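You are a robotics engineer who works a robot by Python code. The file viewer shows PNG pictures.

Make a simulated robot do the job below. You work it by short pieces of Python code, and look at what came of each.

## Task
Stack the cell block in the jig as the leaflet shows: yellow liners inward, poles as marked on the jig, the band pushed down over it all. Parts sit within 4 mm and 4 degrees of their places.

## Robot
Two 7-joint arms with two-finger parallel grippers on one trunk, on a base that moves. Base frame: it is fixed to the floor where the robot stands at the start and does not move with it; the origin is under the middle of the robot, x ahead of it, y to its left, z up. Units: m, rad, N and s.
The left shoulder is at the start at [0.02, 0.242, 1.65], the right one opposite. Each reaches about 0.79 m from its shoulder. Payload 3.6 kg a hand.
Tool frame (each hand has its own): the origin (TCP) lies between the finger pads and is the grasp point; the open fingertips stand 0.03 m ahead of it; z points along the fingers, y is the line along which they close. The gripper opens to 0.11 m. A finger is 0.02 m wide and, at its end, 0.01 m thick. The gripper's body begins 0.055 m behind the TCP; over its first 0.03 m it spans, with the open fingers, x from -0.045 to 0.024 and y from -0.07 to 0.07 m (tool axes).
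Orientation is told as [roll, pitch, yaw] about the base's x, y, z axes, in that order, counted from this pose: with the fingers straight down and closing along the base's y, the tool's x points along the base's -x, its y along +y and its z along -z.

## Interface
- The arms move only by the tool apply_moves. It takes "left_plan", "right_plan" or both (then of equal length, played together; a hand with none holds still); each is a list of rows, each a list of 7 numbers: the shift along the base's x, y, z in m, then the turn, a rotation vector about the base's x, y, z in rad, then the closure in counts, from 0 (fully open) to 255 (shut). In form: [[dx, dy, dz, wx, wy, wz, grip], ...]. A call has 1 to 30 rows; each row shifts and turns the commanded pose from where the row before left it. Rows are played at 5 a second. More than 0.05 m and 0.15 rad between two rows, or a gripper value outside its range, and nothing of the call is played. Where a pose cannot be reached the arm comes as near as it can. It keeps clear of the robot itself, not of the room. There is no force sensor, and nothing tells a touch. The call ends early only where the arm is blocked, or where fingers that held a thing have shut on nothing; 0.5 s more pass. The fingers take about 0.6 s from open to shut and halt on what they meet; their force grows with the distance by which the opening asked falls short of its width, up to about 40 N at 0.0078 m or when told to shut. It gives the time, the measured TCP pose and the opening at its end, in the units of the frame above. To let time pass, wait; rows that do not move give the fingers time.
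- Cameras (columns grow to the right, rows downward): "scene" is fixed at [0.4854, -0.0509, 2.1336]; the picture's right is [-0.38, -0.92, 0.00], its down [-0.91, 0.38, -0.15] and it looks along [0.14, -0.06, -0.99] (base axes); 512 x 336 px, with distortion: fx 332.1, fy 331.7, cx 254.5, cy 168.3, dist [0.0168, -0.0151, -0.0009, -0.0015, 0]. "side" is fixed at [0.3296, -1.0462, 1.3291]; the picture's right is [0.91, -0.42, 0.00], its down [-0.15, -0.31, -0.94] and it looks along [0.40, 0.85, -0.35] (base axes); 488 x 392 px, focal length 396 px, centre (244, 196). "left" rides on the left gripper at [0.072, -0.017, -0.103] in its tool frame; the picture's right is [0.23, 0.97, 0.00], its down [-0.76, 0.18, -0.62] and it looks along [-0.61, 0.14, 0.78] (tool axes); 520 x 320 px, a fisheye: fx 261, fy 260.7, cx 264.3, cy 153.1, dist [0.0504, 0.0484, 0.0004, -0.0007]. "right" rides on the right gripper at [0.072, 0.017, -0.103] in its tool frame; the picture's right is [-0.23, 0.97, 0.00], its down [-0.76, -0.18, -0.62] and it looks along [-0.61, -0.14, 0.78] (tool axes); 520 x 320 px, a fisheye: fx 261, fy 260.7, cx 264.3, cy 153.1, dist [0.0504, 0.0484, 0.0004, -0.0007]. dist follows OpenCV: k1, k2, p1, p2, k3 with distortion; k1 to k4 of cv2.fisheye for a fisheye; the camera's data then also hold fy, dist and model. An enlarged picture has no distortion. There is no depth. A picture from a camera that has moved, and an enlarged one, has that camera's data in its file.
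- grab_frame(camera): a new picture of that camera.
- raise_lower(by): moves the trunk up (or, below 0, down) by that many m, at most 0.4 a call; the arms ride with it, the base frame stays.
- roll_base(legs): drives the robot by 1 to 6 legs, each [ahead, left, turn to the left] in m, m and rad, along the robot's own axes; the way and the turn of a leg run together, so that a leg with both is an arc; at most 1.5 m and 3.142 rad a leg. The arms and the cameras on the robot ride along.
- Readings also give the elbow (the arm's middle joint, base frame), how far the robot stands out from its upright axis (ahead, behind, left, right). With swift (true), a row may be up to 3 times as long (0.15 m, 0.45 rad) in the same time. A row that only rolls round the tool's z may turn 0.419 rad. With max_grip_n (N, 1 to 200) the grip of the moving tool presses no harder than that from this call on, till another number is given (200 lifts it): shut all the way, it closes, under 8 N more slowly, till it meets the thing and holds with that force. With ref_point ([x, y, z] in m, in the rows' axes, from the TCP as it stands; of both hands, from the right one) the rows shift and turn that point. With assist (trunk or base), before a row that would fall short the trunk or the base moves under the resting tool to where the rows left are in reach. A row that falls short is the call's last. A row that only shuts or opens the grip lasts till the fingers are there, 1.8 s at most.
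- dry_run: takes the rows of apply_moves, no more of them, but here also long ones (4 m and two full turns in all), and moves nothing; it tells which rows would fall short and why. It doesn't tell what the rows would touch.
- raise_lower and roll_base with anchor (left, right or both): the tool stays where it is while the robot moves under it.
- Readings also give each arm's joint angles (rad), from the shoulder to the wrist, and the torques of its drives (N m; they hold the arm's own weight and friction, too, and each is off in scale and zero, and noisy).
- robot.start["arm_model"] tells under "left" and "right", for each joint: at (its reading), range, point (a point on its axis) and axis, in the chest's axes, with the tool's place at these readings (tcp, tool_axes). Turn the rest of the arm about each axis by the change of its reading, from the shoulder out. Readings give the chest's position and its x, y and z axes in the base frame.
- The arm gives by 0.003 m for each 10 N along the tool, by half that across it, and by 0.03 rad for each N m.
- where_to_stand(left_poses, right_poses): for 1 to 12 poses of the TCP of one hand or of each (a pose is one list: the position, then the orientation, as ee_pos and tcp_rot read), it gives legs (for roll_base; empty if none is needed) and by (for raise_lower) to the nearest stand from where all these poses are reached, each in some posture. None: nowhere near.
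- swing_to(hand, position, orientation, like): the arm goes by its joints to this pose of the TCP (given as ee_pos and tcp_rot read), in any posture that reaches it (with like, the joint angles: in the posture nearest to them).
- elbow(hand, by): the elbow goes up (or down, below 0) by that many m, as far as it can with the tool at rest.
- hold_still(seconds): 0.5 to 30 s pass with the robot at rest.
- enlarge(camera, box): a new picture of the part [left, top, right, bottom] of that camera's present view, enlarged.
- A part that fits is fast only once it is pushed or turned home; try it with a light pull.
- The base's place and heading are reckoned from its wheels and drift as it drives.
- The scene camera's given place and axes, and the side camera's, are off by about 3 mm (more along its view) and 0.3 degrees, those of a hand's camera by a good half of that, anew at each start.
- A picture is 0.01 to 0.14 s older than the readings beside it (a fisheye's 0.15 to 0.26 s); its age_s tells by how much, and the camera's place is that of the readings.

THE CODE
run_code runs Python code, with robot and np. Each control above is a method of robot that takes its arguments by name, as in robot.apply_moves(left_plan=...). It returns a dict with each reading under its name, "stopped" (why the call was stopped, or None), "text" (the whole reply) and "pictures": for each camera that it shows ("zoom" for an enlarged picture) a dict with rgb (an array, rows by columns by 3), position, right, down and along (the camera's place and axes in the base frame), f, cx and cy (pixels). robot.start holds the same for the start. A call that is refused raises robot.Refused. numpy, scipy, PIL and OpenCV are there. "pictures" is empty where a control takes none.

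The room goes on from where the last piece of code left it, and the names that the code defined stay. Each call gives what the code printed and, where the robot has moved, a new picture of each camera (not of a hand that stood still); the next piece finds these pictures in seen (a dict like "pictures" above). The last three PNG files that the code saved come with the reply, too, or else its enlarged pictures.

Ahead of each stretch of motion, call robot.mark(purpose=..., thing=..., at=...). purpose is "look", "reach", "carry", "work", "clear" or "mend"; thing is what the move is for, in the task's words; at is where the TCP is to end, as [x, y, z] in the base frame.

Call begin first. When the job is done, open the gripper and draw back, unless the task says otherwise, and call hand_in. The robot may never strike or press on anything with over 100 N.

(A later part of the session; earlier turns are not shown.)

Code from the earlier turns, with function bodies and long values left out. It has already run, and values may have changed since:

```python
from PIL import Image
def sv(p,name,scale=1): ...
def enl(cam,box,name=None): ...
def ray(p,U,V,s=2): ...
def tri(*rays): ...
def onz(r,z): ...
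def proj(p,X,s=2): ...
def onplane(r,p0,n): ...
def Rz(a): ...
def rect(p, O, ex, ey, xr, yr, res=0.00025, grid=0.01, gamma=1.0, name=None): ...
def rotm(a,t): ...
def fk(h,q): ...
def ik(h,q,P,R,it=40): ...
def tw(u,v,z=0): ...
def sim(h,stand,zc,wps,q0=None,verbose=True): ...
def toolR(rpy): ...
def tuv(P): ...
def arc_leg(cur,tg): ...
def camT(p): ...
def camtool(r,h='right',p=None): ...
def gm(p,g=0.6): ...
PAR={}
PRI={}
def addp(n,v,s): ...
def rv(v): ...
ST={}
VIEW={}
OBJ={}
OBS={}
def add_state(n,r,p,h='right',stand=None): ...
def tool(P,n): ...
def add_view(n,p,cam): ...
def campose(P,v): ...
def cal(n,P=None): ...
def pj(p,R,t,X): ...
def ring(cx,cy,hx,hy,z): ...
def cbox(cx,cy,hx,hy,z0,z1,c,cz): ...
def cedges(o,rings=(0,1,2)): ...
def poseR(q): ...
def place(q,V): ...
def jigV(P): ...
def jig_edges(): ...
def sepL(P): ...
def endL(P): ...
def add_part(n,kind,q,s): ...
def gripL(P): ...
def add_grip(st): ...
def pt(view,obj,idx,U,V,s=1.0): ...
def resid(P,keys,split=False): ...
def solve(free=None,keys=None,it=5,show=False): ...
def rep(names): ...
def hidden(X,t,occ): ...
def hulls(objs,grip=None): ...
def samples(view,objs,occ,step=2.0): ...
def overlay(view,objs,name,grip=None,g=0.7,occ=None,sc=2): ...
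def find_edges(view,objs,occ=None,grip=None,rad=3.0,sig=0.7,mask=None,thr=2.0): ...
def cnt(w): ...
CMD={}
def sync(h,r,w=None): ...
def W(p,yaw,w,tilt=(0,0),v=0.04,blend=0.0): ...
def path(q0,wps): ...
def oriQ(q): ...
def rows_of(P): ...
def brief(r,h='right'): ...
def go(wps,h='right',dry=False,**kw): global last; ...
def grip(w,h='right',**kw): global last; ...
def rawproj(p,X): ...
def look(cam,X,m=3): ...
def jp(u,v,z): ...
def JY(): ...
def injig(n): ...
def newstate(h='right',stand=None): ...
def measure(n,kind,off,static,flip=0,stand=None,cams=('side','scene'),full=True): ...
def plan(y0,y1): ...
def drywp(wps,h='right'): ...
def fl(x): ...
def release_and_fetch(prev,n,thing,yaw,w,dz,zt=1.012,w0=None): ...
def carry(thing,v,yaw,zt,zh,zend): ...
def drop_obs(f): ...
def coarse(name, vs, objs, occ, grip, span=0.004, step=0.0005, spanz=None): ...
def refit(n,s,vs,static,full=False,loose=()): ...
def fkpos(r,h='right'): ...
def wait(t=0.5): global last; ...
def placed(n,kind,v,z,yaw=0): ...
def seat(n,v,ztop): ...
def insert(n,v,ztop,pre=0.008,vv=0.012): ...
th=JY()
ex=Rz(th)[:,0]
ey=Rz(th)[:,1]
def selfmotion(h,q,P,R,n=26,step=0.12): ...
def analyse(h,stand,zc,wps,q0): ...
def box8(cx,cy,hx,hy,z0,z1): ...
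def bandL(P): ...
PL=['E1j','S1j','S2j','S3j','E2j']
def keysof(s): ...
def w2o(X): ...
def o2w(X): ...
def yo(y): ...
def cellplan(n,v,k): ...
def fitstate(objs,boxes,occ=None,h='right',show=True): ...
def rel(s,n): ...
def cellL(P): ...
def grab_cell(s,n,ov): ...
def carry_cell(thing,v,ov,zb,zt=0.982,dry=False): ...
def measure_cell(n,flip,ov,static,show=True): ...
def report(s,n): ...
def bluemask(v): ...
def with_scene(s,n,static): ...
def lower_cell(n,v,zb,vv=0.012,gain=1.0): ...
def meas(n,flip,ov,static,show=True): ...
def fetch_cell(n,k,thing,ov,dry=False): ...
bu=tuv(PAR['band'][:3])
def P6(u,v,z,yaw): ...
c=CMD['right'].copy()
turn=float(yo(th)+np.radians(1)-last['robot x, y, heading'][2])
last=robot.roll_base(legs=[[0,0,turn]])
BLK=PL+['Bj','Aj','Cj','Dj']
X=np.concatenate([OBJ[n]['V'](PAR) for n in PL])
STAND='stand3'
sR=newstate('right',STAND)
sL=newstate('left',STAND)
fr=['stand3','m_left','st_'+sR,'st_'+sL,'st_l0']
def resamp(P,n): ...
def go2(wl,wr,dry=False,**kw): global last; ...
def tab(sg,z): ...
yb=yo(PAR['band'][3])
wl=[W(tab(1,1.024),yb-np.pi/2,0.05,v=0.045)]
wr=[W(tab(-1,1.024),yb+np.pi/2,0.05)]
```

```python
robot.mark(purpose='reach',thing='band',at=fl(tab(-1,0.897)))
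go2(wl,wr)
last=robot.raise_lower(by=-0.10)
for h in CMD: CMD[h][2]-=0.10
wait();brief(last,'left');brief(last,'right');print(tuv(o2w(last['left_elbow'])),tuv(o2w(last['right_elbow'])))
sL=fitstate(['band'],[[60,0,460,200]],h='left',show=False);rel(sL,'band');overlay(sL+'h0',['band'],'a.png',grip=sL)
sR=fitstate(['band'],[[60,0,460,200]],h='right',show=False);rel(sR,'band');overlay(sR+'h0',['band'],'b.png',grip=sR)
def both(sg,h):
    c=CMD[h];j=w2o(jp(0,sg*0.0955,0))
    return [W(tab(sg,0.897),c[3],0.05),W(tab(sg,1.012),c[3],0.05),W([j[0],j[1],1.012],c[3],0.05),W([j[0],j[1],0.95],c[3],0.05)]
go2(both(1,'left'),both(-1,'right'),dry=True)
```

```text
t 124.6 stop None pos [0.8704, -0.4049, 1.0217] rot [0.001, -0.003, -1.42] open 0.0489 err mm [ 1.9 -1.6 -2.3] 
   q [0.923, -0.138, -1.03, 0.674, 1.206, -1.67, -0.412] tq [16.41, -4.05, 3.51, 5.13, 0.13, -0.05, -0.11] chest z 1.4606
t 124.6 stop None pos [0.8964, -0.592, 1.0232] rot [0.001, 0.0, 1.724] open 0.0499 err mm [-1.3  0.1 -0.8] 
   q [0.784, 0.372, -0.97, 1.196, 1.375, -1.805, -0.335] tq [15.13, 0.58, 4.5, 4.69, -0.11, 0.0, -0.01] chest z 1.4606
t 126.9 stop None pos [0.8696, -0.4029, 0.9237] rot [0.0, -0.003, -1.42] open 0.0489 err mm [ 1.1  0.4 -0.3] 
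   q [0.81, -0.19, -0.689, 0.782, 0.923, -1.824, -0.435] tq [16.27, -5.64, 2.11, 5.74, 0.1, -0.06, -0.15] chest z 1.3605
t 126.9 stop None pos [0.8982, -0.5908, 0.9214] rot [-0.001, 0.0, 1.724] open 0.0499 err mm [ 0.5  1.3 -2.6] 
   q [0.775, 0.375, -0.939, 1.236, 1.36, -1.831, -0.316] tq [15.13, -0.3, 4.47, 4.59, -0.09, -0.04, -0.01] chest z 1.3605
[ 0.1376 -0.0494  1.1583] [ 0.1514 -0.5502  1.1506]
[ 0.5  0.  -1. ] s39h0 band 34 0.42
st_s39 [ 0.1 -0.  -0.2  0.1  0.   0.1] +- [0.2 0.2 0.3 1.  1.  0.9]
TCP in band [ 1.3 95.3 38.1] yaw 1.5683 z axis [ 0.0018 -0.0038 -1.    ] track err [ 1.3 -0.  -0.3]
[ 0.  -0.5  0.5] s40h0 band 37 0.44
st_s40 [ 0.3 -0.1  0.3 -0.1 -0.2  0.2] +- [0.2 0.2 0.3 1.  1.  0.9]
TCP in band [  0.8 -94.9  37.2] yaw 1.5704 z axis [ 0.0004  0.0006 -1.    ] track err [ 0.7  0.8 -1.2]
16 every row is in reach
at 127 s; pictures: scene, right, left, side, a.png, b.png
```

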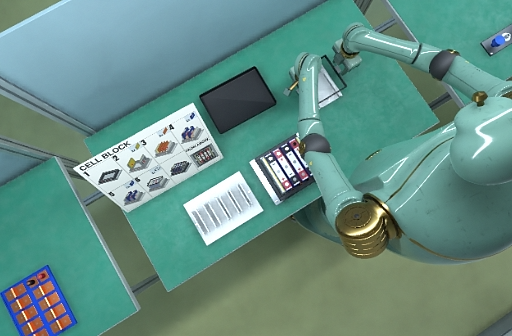

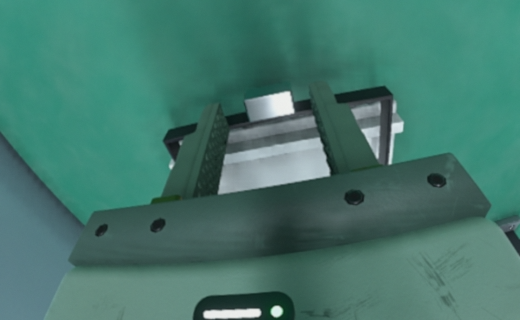

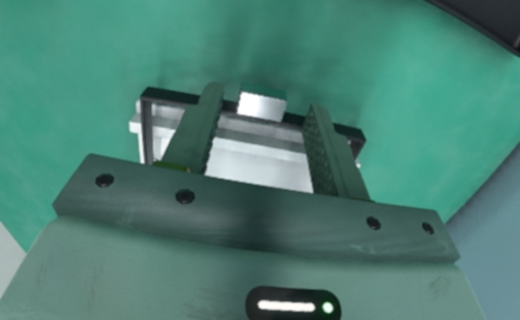

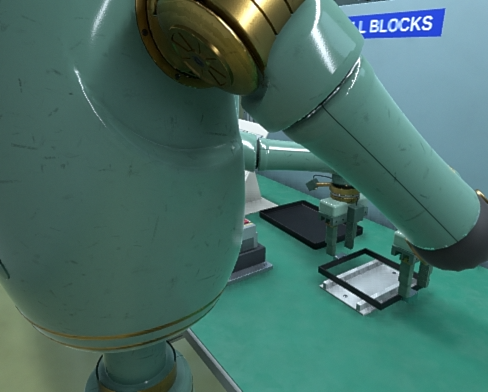

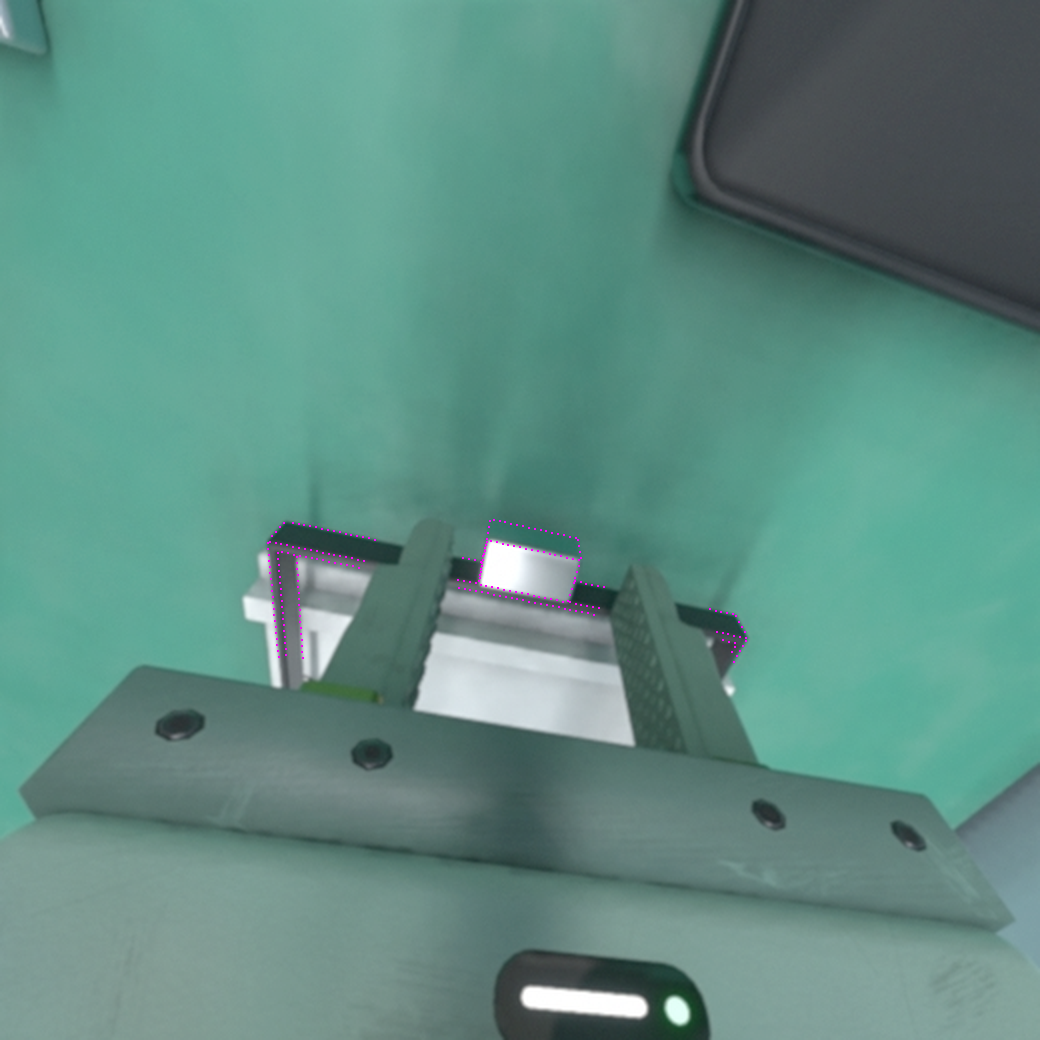

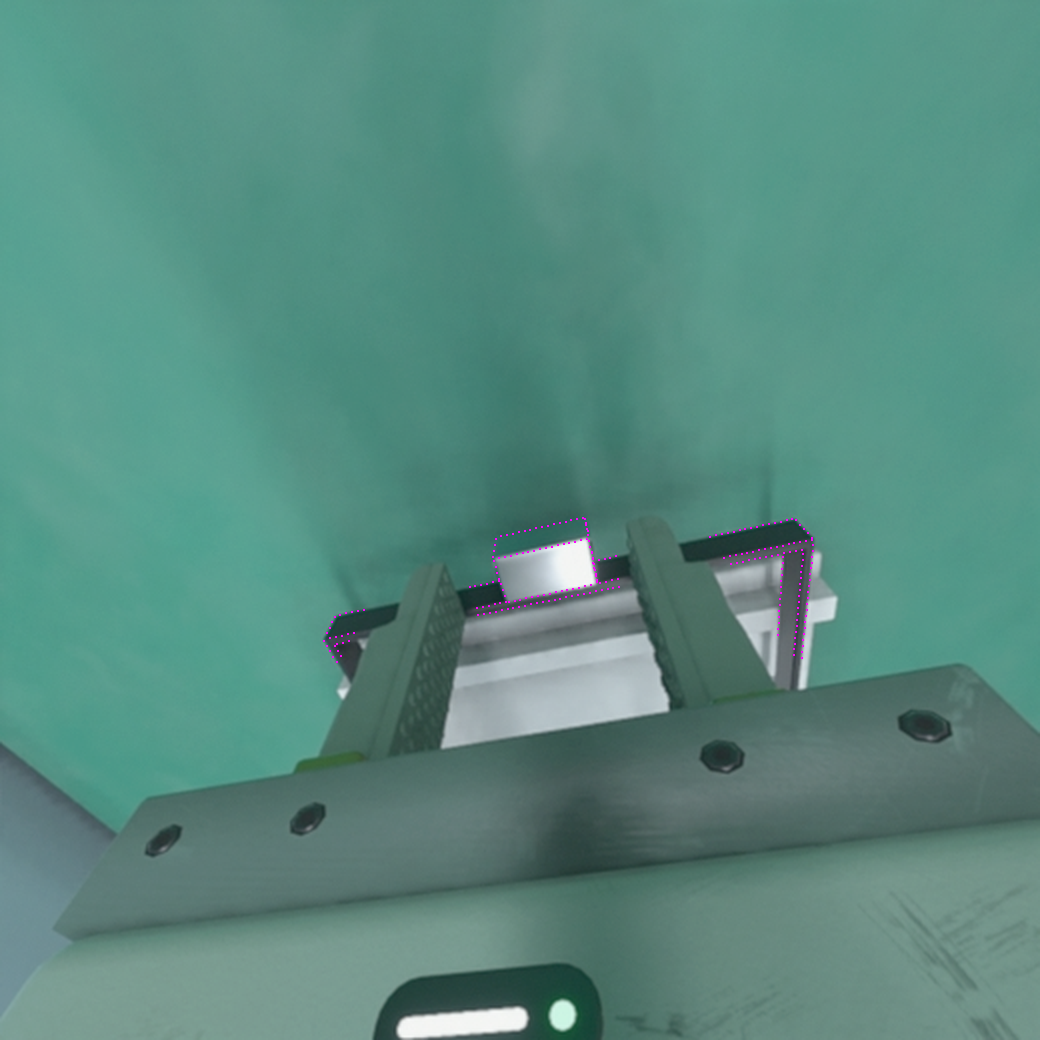

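```python
zt=PAR['band'][2]+0.011
go2([W(tab(1,zt)-0.0006*ex,CMD['left'][3],0.044,v=0.012)],[W(tab(-1,zt+0.0005)-0.0004*ex,CMD['right'][3],0.044,v=0.012)])
def grip2(w,**kw):
    global last
    r=[[0,0,0,0,0,0,cnt(w)]];last=robot.apply_moves(left_plan=r,right_plan=r,**kw)
    for h in CMD: CMD[h][6]=w;brief(last,h)
grip2(0)
assert all(0.026<last[h+'_opening']<0.032 for h in CMD)
def shift2(steps,dry=False,**kw):
    # steps: (shift from the present pose, speed, blend); same for both hands
    f=lambda h:[W(CMD[h][:3]+d,CMD[h][3],CMD[h][6],CMD[h][4:6],v=v,blend=b) for d,v,b in steps]
    go2(f('left'),f('right'),dry,**kw)
mid=(CMD['left'][:3]+CMD['right'][:3])/2
d=w2o(jp(-0.0003,0,0.097+0.005+0.0146+0.011))-mid;up=1.013-mid[2]
steps=[(np.array([0,0,up]),0.025,0.02),(np.array([d[0],d[1],up]),0.028,0.008),(d,0.008,0)]
shift2(steps,dry=True)
robot.mark(purpose='carry',thing='band',at=fl(CMD['right'][:3]+d))
shift2(steps);wait()
def meas_band(n,dz=0.011,show=True):
    drop_obs(lambda k:k[1]==n)
    sl=newstate('left',STAND);sr=newstate('right',STAND);st=['jig']+BLK;allo=[n]+st;vs={sl:[],sr:[]}
    for s,h,bs in[(sl,'left',[[85,60,235,175],[285,80,420,200],[200,50,330,190]]),(sr,'right',[[110,80,245,200],[295,60,445,175],[200,50,330,190]])]:
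        for k,b in enumerate(bs): add_view(s+'h%d'%k,enl(h,b),s);vs[s].append(s+'h%d'%k)
    def init():
        a,b=tool(PAR,sl)[1],tool(PAR,sr)[1];e=a-b
        add_part(n,'band',[*((a+b)/2-[0,0,dz]),np.arctan2(-e[0],e[1]),e[2]/0.19,0],[0.003,0.003,0.003,0.02,0.02,0.02])
    init()
    for s in vs:
        coarse('st_'+s,vs[s],st,allo,s,0.003)
        for rad in[4,3,2]:
            for v in vs[s]: find_edges(v,st,occ=allo,grip=s,rad=rad)
            solve(free=['st_'+s],keys=keysof(s),it=3)
    init();d=[coarse(n,vs[s],[n],allo,s,0.003,0.0003) for s in[sl]]
    for rad in[7,5,4,3,2]:
        for s in vs:
            for v in vs[s]: find_edges(v,[n],occ=allo,grip=s,rad=rad)
        solve(free=[n,'st_'+sl,'st_'+sr],keys=keysof(sl)+keysof(sr),it=3)
    ks=[k for k in keysof(sl)+keysof(sr) if k[1] in(n,'jig','E1j','E2j') and len(OBS[k])]
    print(d,'; '.join('%s %s %d %.2f'%(k[0],k[1],len(r),np.median(np.abs(r))) for k,r in zip(ks,resid(PAR,ks,True))))
    rep([n,'st_'+sl,'st_'+sr]);rel(sl,n);rel(sr,n)
    V=(OBJ[n]['V'](PAR)-PAR['jig'][:3])@Rz(JY());print('inner bottom corners in jig\n',np.round(V[8:12]*1000,1),'centre',np.round(V[8:12].mean(0)*1000,2),'yaw',PAR[n][3]-JY())
    if show:
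        ims=[]
        for s in vs:
            for v in vs[s][:2]: overlay(v,allo,'/tmp/o.png',grip=s,g=0.6);ims.append(np.array(Image.open('/tmp/o.png').resize((800,800),Image.LANCZOS)))
        sv(np.hstack(ims[:2]),'a.png');sv(np.hstack(ims[2:]),'b.png');sv(gm(look('scene',OBJ[n]['V'](PAR)),0.7),'c.png',2)
    return V[8:12]
Vb=meas_band('bandh')
```

```text
t 129.0 stop None pos [0.8703, -0.4038, 0.8976] rot [0.0, 0.003, -1.42] open 0.0431 err mm [ 2.4 -0.4  1. ] 
   q [0.836, -0.216, -0.721, 0.627, 0.876, -1.667, -0.52] tq [16.76, -5.8, 2.01, 5.51, 0.14, -0.06, -0.16] chest z 1.3605
t 129.0 stop None pos [0.8977, -0.5916, 0.8976] rot [0.001, 0.0, 1.724] open 0.0455 err mm [0.4 0.5 0.5] 
   q [0.756, 0.349, -0.948, 1.159, 1.299, -1.742, -0.384] tq [14.77, 0.39, 4.22, 4.74, -0.05, -0.05, 0.01] chest z 1.3605
t 130.0 stop None pos [0.8976, -0.5919, 0.8971] rot [-0.001, 0.0, 1.724] open 0.0295 err mm [0.3 0.2 0. ] 
   q [0.756, 0.349, -0.948, 1.155, 1.297, -1.74, -0.387] tq [15.51, -0.69, 4.07, 4.31, -0.17, 0.08, 0.04] chest z 1.3605
t 130.0 stop None pos [0.8698, -0.4038, 0.8975] rot [0.0, 0.003, -1.418] open 0.0294 err mm [ 1.9 -0.4  0.9] 
   q [0.834, -0.216, -0.721, 0.628, 0.876, -1.667, -0.518] tq [15.99, -6.2, 2.03, 4.94, 0.17, 0.06, -0.22] chest z 1.3605
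21 every row is in reach
t 134.6 stop None pos [0.597, -0.1514, 0.9888] rot [0.003, -0.009, -1.423] open 0.0294 err mm [ 0.3  0.4 -0.9] 
   q [-0.037, 0.864, -0.293, 2.238, 1.552, -2.154, -0.197] tq [4.86, 4.9, 3.99, 4.37, 0.14, 0.24, -0.1] chest z 1.3608
t 134.6 stop None pos [0.6257, -0.3422, 0.9893] rot [0.0, 0.011, 1.715] open 0.0295 err mm [-0.3 -1.7 -0.9] 
   q [0.808, -0.147, -1.424, 1.555, 1.546, -2.22, 0.829] tq [11.08, -10.54, 5.63, 6.7, 0.01, 0.65, -0.21] chest z 1.3608
[array([-0. , -0.3, -0.6])] s41h0 jig 65 0.26; s41h0 E1j 17 0.64; s41h1 jig 72 0.17; s41h1 E1j 19 0.52; s41h2 jig 83 0.19; s41h2 E1j 1 1.00; s41h0 bandh 41 0.52; s41h1 bandh 39 0.72; s41h2 bandh 15 0.22; s42h0 jig 71 0.12; s42h0 E2j 14 0.30; s42h1 jig 65 0.26; s42h1 E2j 11 0.80; s42h2 jig 82 0.13; s42h2 E2j 6 1.02; s42h0 bandh 42 0.80; s42h1 bandh 45 0.50; s42h2 bandh 21 0.59
bandh [ 608.7 -250.7  976.7  151.6   -2.2    1.3] +- [0.  0.  0.  0.3 0.7 0.6]
st_s41 [ 0.4 -0.4  0.6 -3.   0.8  0.8] +- [0.1 0.1 0.1 0.5 0.6 0.4]
st_s42 [-0.1  1.4 -0.3 -1.4  1.4  1.8] +- [0.1 0.  0.1 0.5 0.6 0.4]
TCP in bandh [-0.  96.1 11.9] yaw 1.5698 z axis [ 0.0045 -0.0103 -0.9999] track err [ 0.2 -0.7 -1.3]
TCP in bandh [  0.1 -95.3  11.7] yaw 1.5687 z axis [-0.0004 -0.011  -0.9999] track err [-0.8 -1.3 -1.5]
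inner bottom corners in jig
 [[-76.3 -81.4 100.1]
 [ 73.9 -82.2  99.9]
 [ 74.7  78.7  99.6]
 [-75.5  79.5  99.7]] centre [-0.81 -1.38 99.83] yaw -0.005305421734724647
at 135 s; pictures: scene, right, left, side, a.png, b.png, c.png
```

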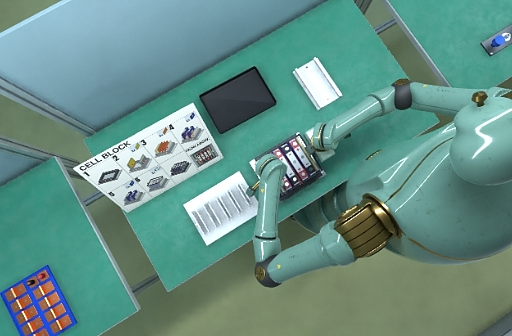

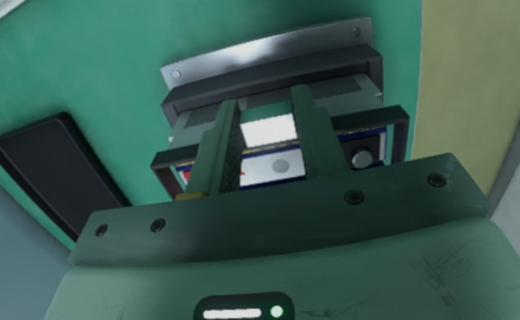

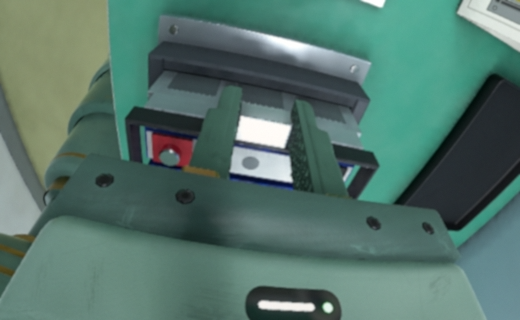

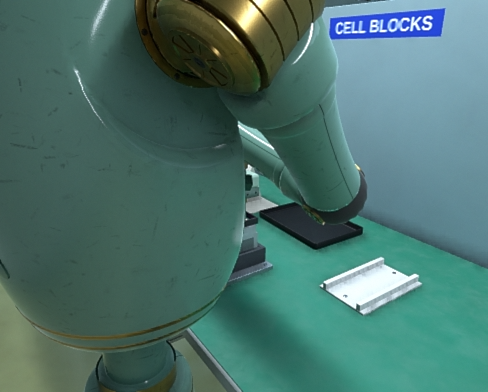

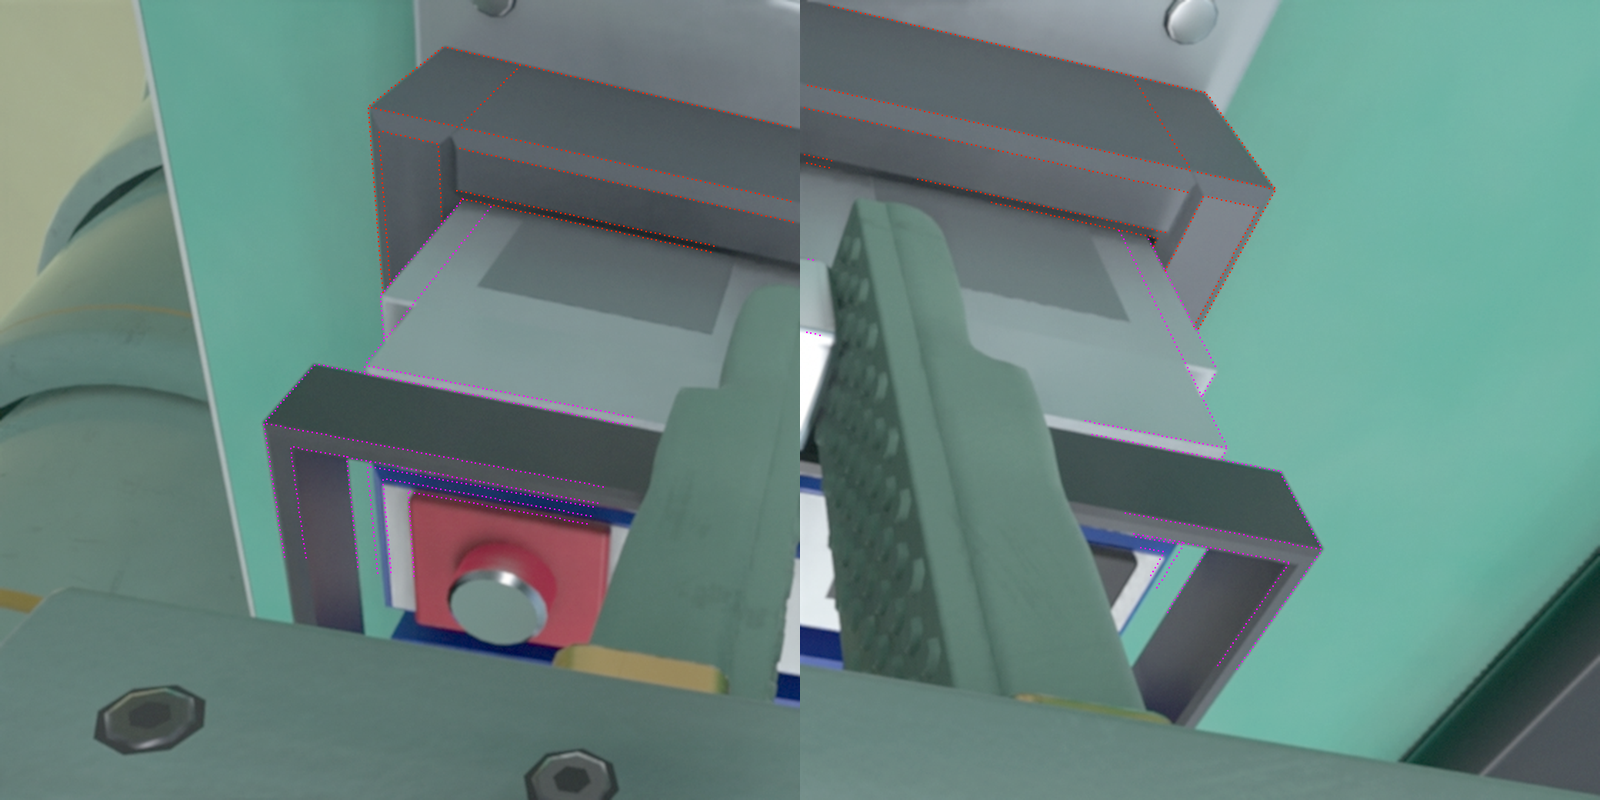

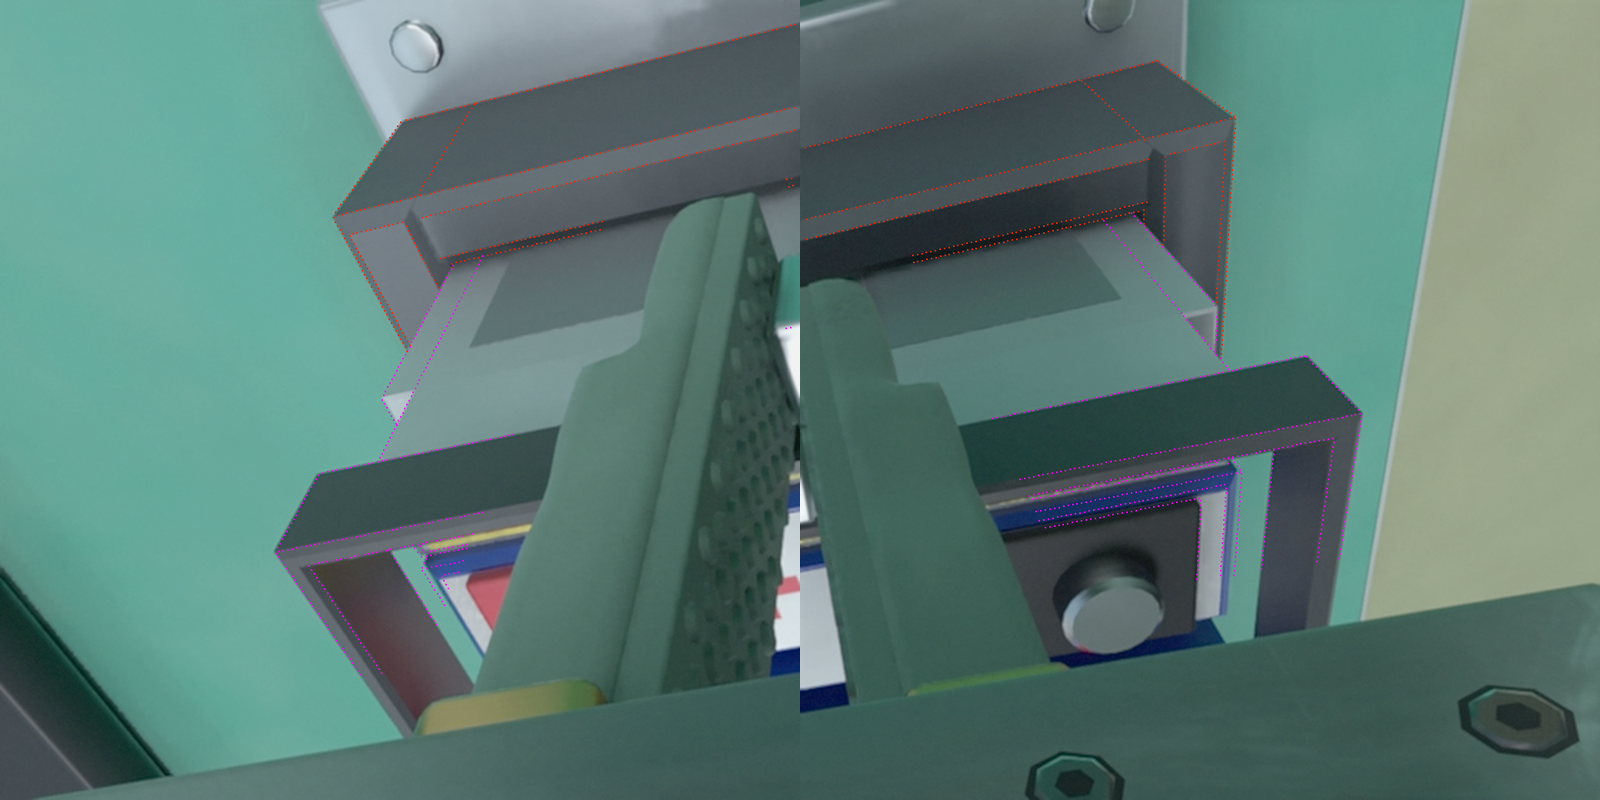

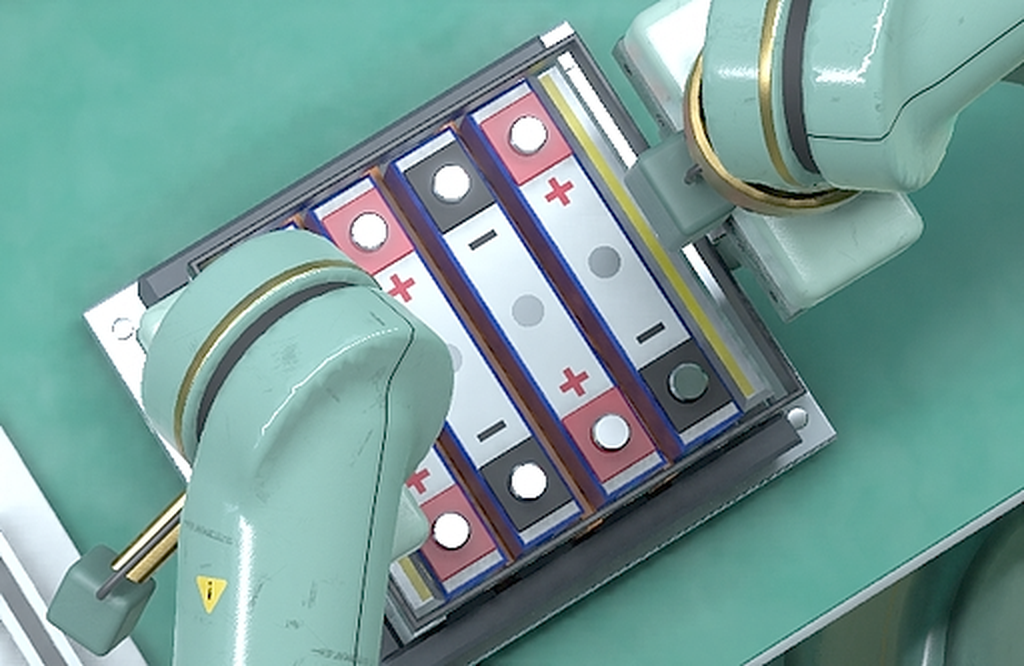

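```python
def move2(dl,dr,dz,v=0.004,**kw):
    def f(h,d):
        c=CMD[h];d=d[0]*ex+d[1]*ey;w=[W(c[:3]+d+[0,0,dz],c[3],c[6],c[4:6],v=v)]
        return ([W(c[:3]+d+[0,0,dz*0.15],c[3],c[6],c[4:6],v=0.002)] if np.any(np.r_[dl,dr]) else [])+w
    go2(f('left',dl),f('right',dr),**kw)
robot.mark(purpose='work',thing='band',at=fl(CMD['right'][:3]+[0.001,0.0015,-0.025]))
move2([0,0.0014],[0.0012,0.0014],-0.009,v=0.003);wait()
Vb=meas_band('bandh',0.0118)
```

```text
t 136.1 stop None pos [0.5963, -0.1532, 0.982] rot [0.003, -0.003, -1.412] open 0.0294 err mm [-0.1 -2.8  1.3] 
   q [-0.049, 0.853, -0.295, 2.225, 1.522, -2.142, -0.208] tq [4.52, 5.75, 4.07, 4.67, 0.28, -0.27, -0.3] chest z 1.3587
t 136.1 stop None pos [0.6263, -0.3412, 0.9814] rot [0.001, 0.007, 1.726] open 0.0295 err mm [-0.7 -2.2  0.2] 
   q [0.78, -0.148, -1.41, 1.536, 1.506, -2.21, 0.785] tq [12.27, -8.71, 5.4, 5.41, -0.26, -0.1, 0.15] chest z 1.3587
[array([-0. , -0.3, -0. ])] s43h0 jig 67 0.27; s43h0 E1j 12 0.32; s43h1 jig 76 0.16; s43h1 E1j 12 0.54; s43h2 jig 83 0.14; s43h0 bandh 42 0.54; s43h1 bandh 36 0.71; s43h2 bandh 23 0.58; s44h0 jig 73 0.18; s44h0 E2j 15 0.30; s44h1 jig 71 0.22; s44h1 E2j 21 0.62; s44h2 jig 82 0.14; s44h0 bandh 37 0.83; s44h1 bandh 45 0.48; s44h2 bandh 21 0.71
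bandh [ 608.9 -249.8  969.4  161.4    1.     1.1] +- [0.  0.  0.  0.3 0.7 0.6]
st_s43 [-0.3  0.7  0.5  0.6  1.  -0.4] +- [0.1 0.1 0.1 0.6 0.6 0.4]
st_s44 [-0.   0.7 -0.6 -0.4  1.3  1.6] +- [0.1 0.  0.  0.5 0.6 0.4]
TCP in bandh [-0.1 96.  11.9] yaw 1.5704 z axis [ 0.0039 -0.0026 -1.    ] track err [-0.3 -1.5  0.7]
TCP in bandh [ -0.  -95.3  11.6] yaw 1.5684 z axis [ 0.0004 -0.0073 -1.    ] track err [-0.7 -1.8 -0.2]
inner bottom corners in jig
 [[-75.2 -81.2  92.5]
 [ 75.1 -80.6  92.4]
 [ 74.3  80.3  92.5]
 [-75.9  79.7  92.7]] centre [-0.42 -0.45 92.52] yaw 0.004458173289458467
at 137 s; pictures: scene, right, left, side, a.png, b.png, c.png
```

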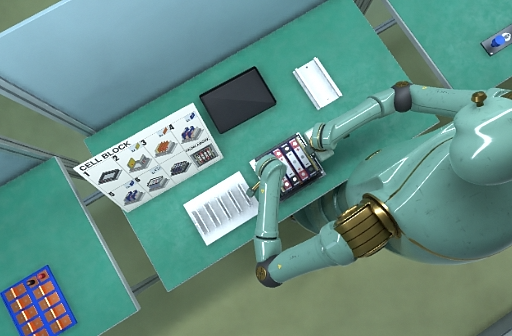

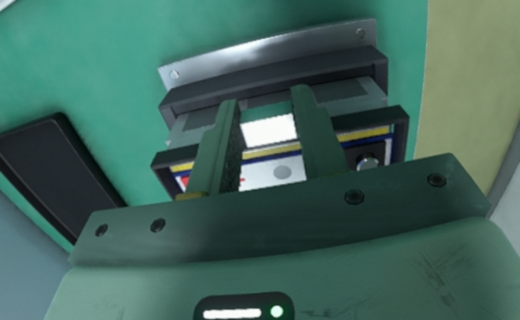

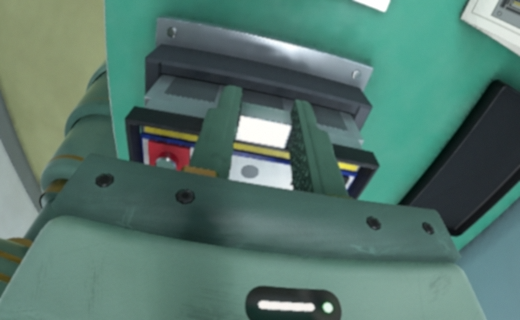

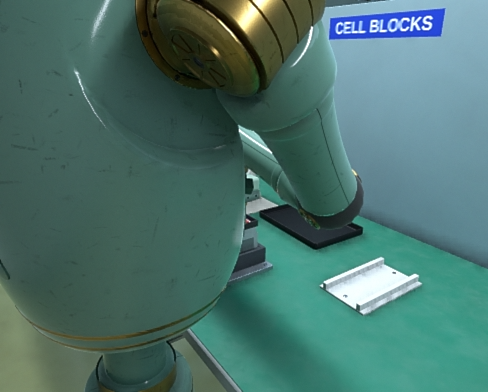

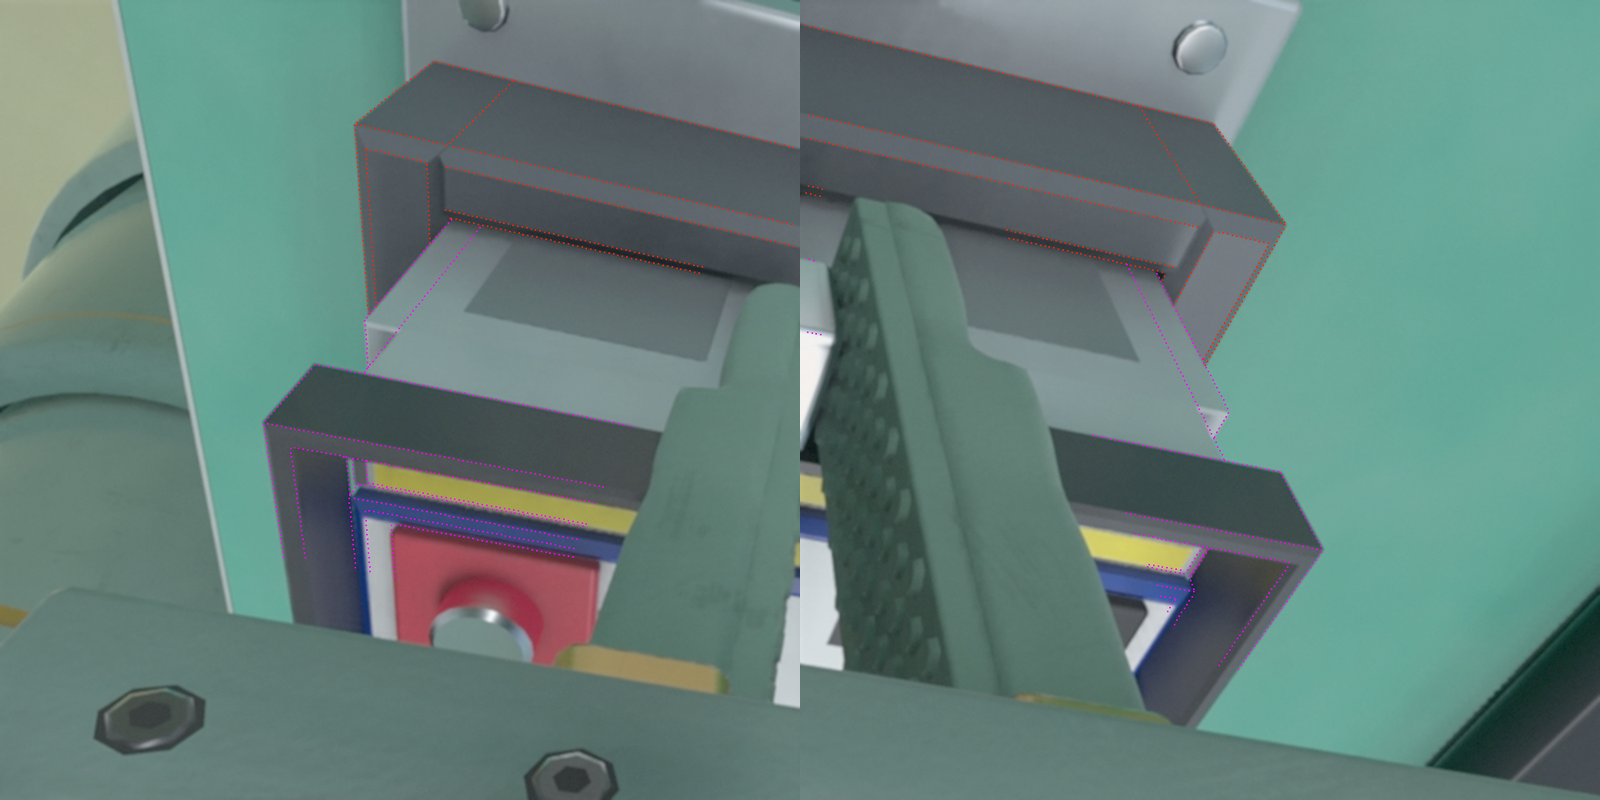

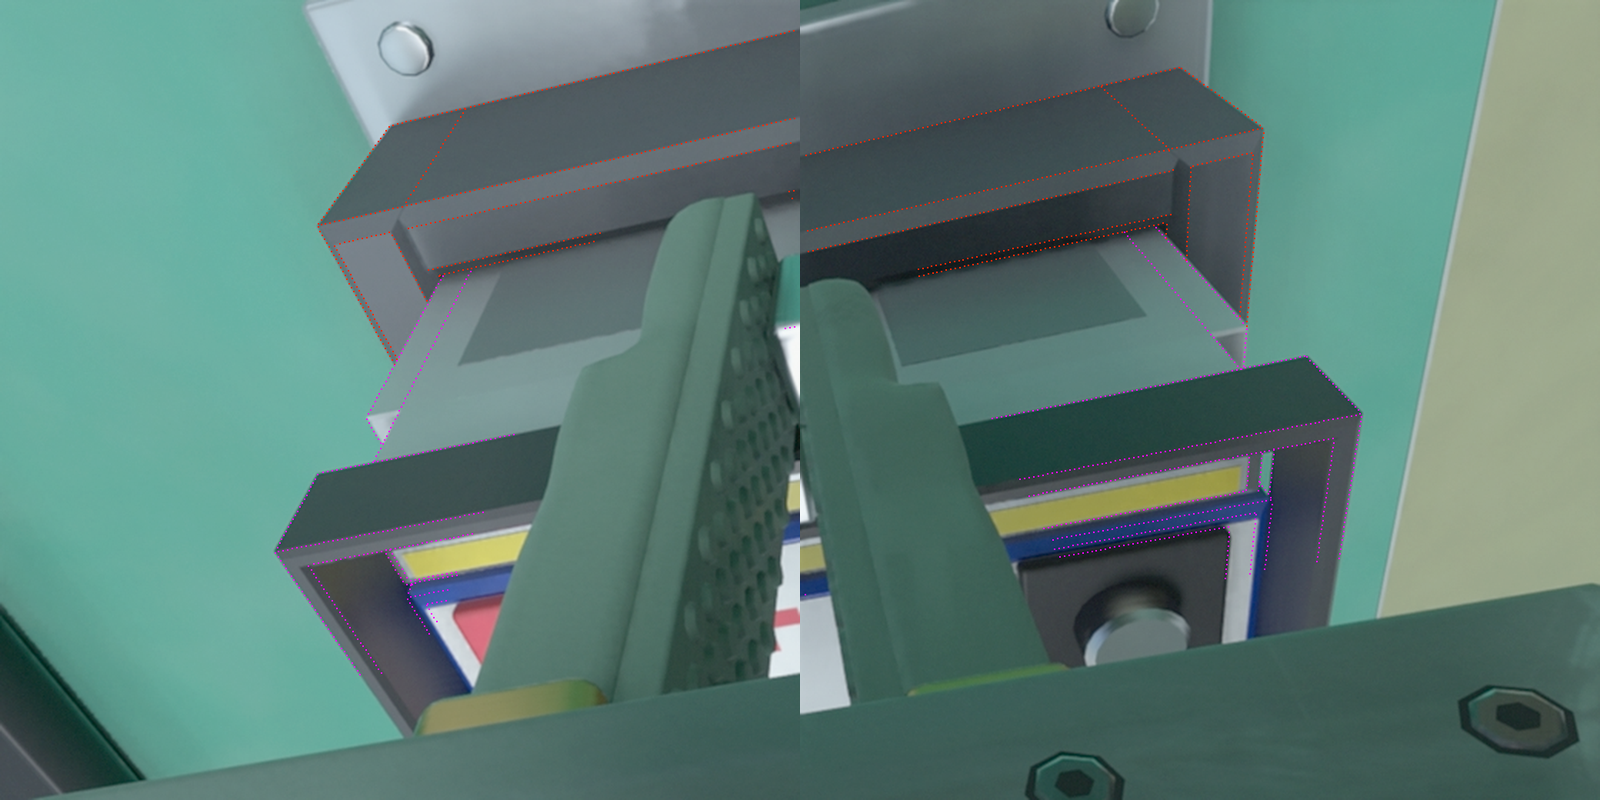

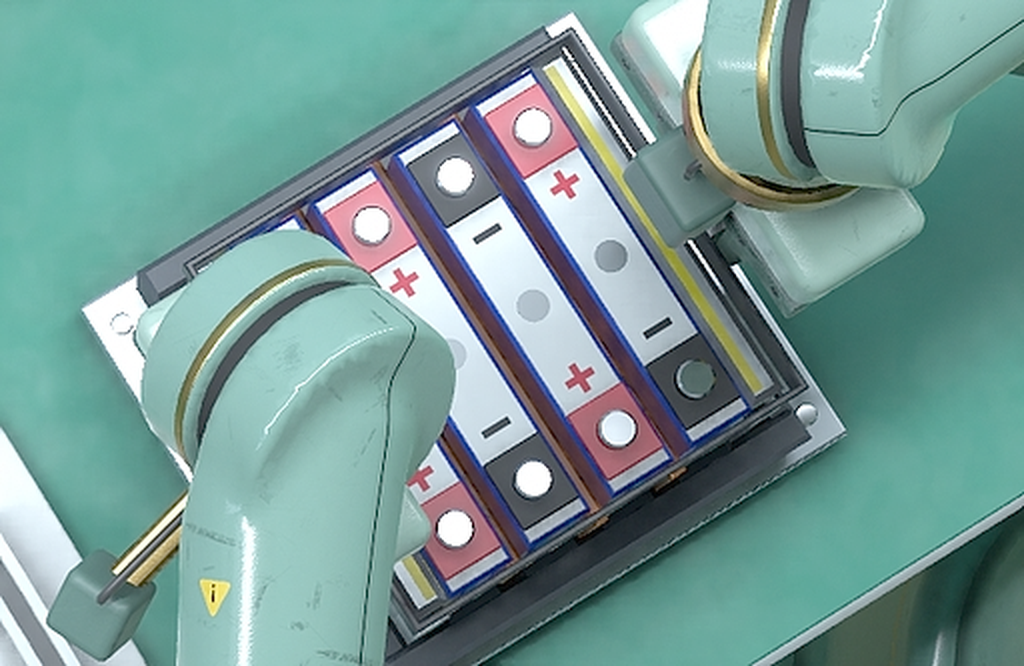

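```python
move2([0,0],[0,0],-0.0215,v=0.004);wait()
Vb=meas_band('bandh',0.0118)
```

```text
t 138.1 stop None pos [0.5964, -0.1525, 0.9656] rot [0.003, -0.003, -1.42] open 0.0294 err mm [-0.  -2.1  6.4] 
   q [-0.063, 0.82, -0.302, 2.175, 1.45, -2.094, -0.278] tq [2.49, 4.34, 1.49, 2.73, 0.62, 0.29, -0.11] chest z 1.3601
t 138.1 stop None pos [0.6274, -0.3408, 0.9645] rot [-0.003, 0.004, 1.723] open 0.0295 err mm [ 0.4 -1.8  4.8] 
   q [0.752, -0.148, -1.417, 1.494, 1.433, -2.145, 0.723] tq [7.66, -7.16, 2.69, 4.71, 0.23, 0.59, -0.03] chest z 1.3601
[array([-0. , -0.3, -0. ])] s45h0 jig 72 0.18; s45h0 E1j 24 0.20; s45h1 jig 70 0.17; s45h1 E1j 23 0.56; s45h2 jig 55 0.14; s45h2 E1j 12 0.54; s45h0 bandh 36 0.57; s45h1 bandh 31 0.86; s45h2 bandh 21 0.94; s46h0 jig 68 0.27; s46h0 E2j 21 0.26; s46h1 jig 69 0.35; s46h1 E2j 25 0.80; s46h2 jig 54 0.30; s46h2 E2j 13 1.05; s46h0 bandh 27 0.91; s46h1 bandh 37 0.48; s46h2 bandh 17 0.97
bandh [ 609.5 -249.5  952.3  156.2   -0.7    0.5] +- [0.  0.  0.  0.4 0.7 0.6]
st_s45 [ 1.   0.4 -0.7 -1.7  0.3  1.1] +- [0.1 0.  0.  0.5 0.6 0.4]
st_s46 [ 0.2  0.  -0.4 -2.8  0.8 -0.1] +- [0.1 0.  0.  0.5 0.6 0.4]
TCP in bandh [-0.1 96.  11.8] yaw 1.5705 z axis [ 0.0047 -0.0044 -1.    ] track err [ 0.8 -1.1  4.8]
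TCP in bandh [ -0.1 -95.3  11.6] yaw 1.5692 z axis [ 0.0029 -0.006  -1.    ] track err [-0.6 -1.6  4.3]
inner bottom corners in jig
 [[-74.9 -80.7  75.5]
 [ 75.3 -80.8  75.4]
 [ 75.4  80.1  75.3]
 [-74.8  80.2  75.4]] centre [ 0.23 -0.27 75.41] yaw -0.0007023099841660385
at 139 s; pictures: scene, right, left, side, a.png, b.png, c.png
```

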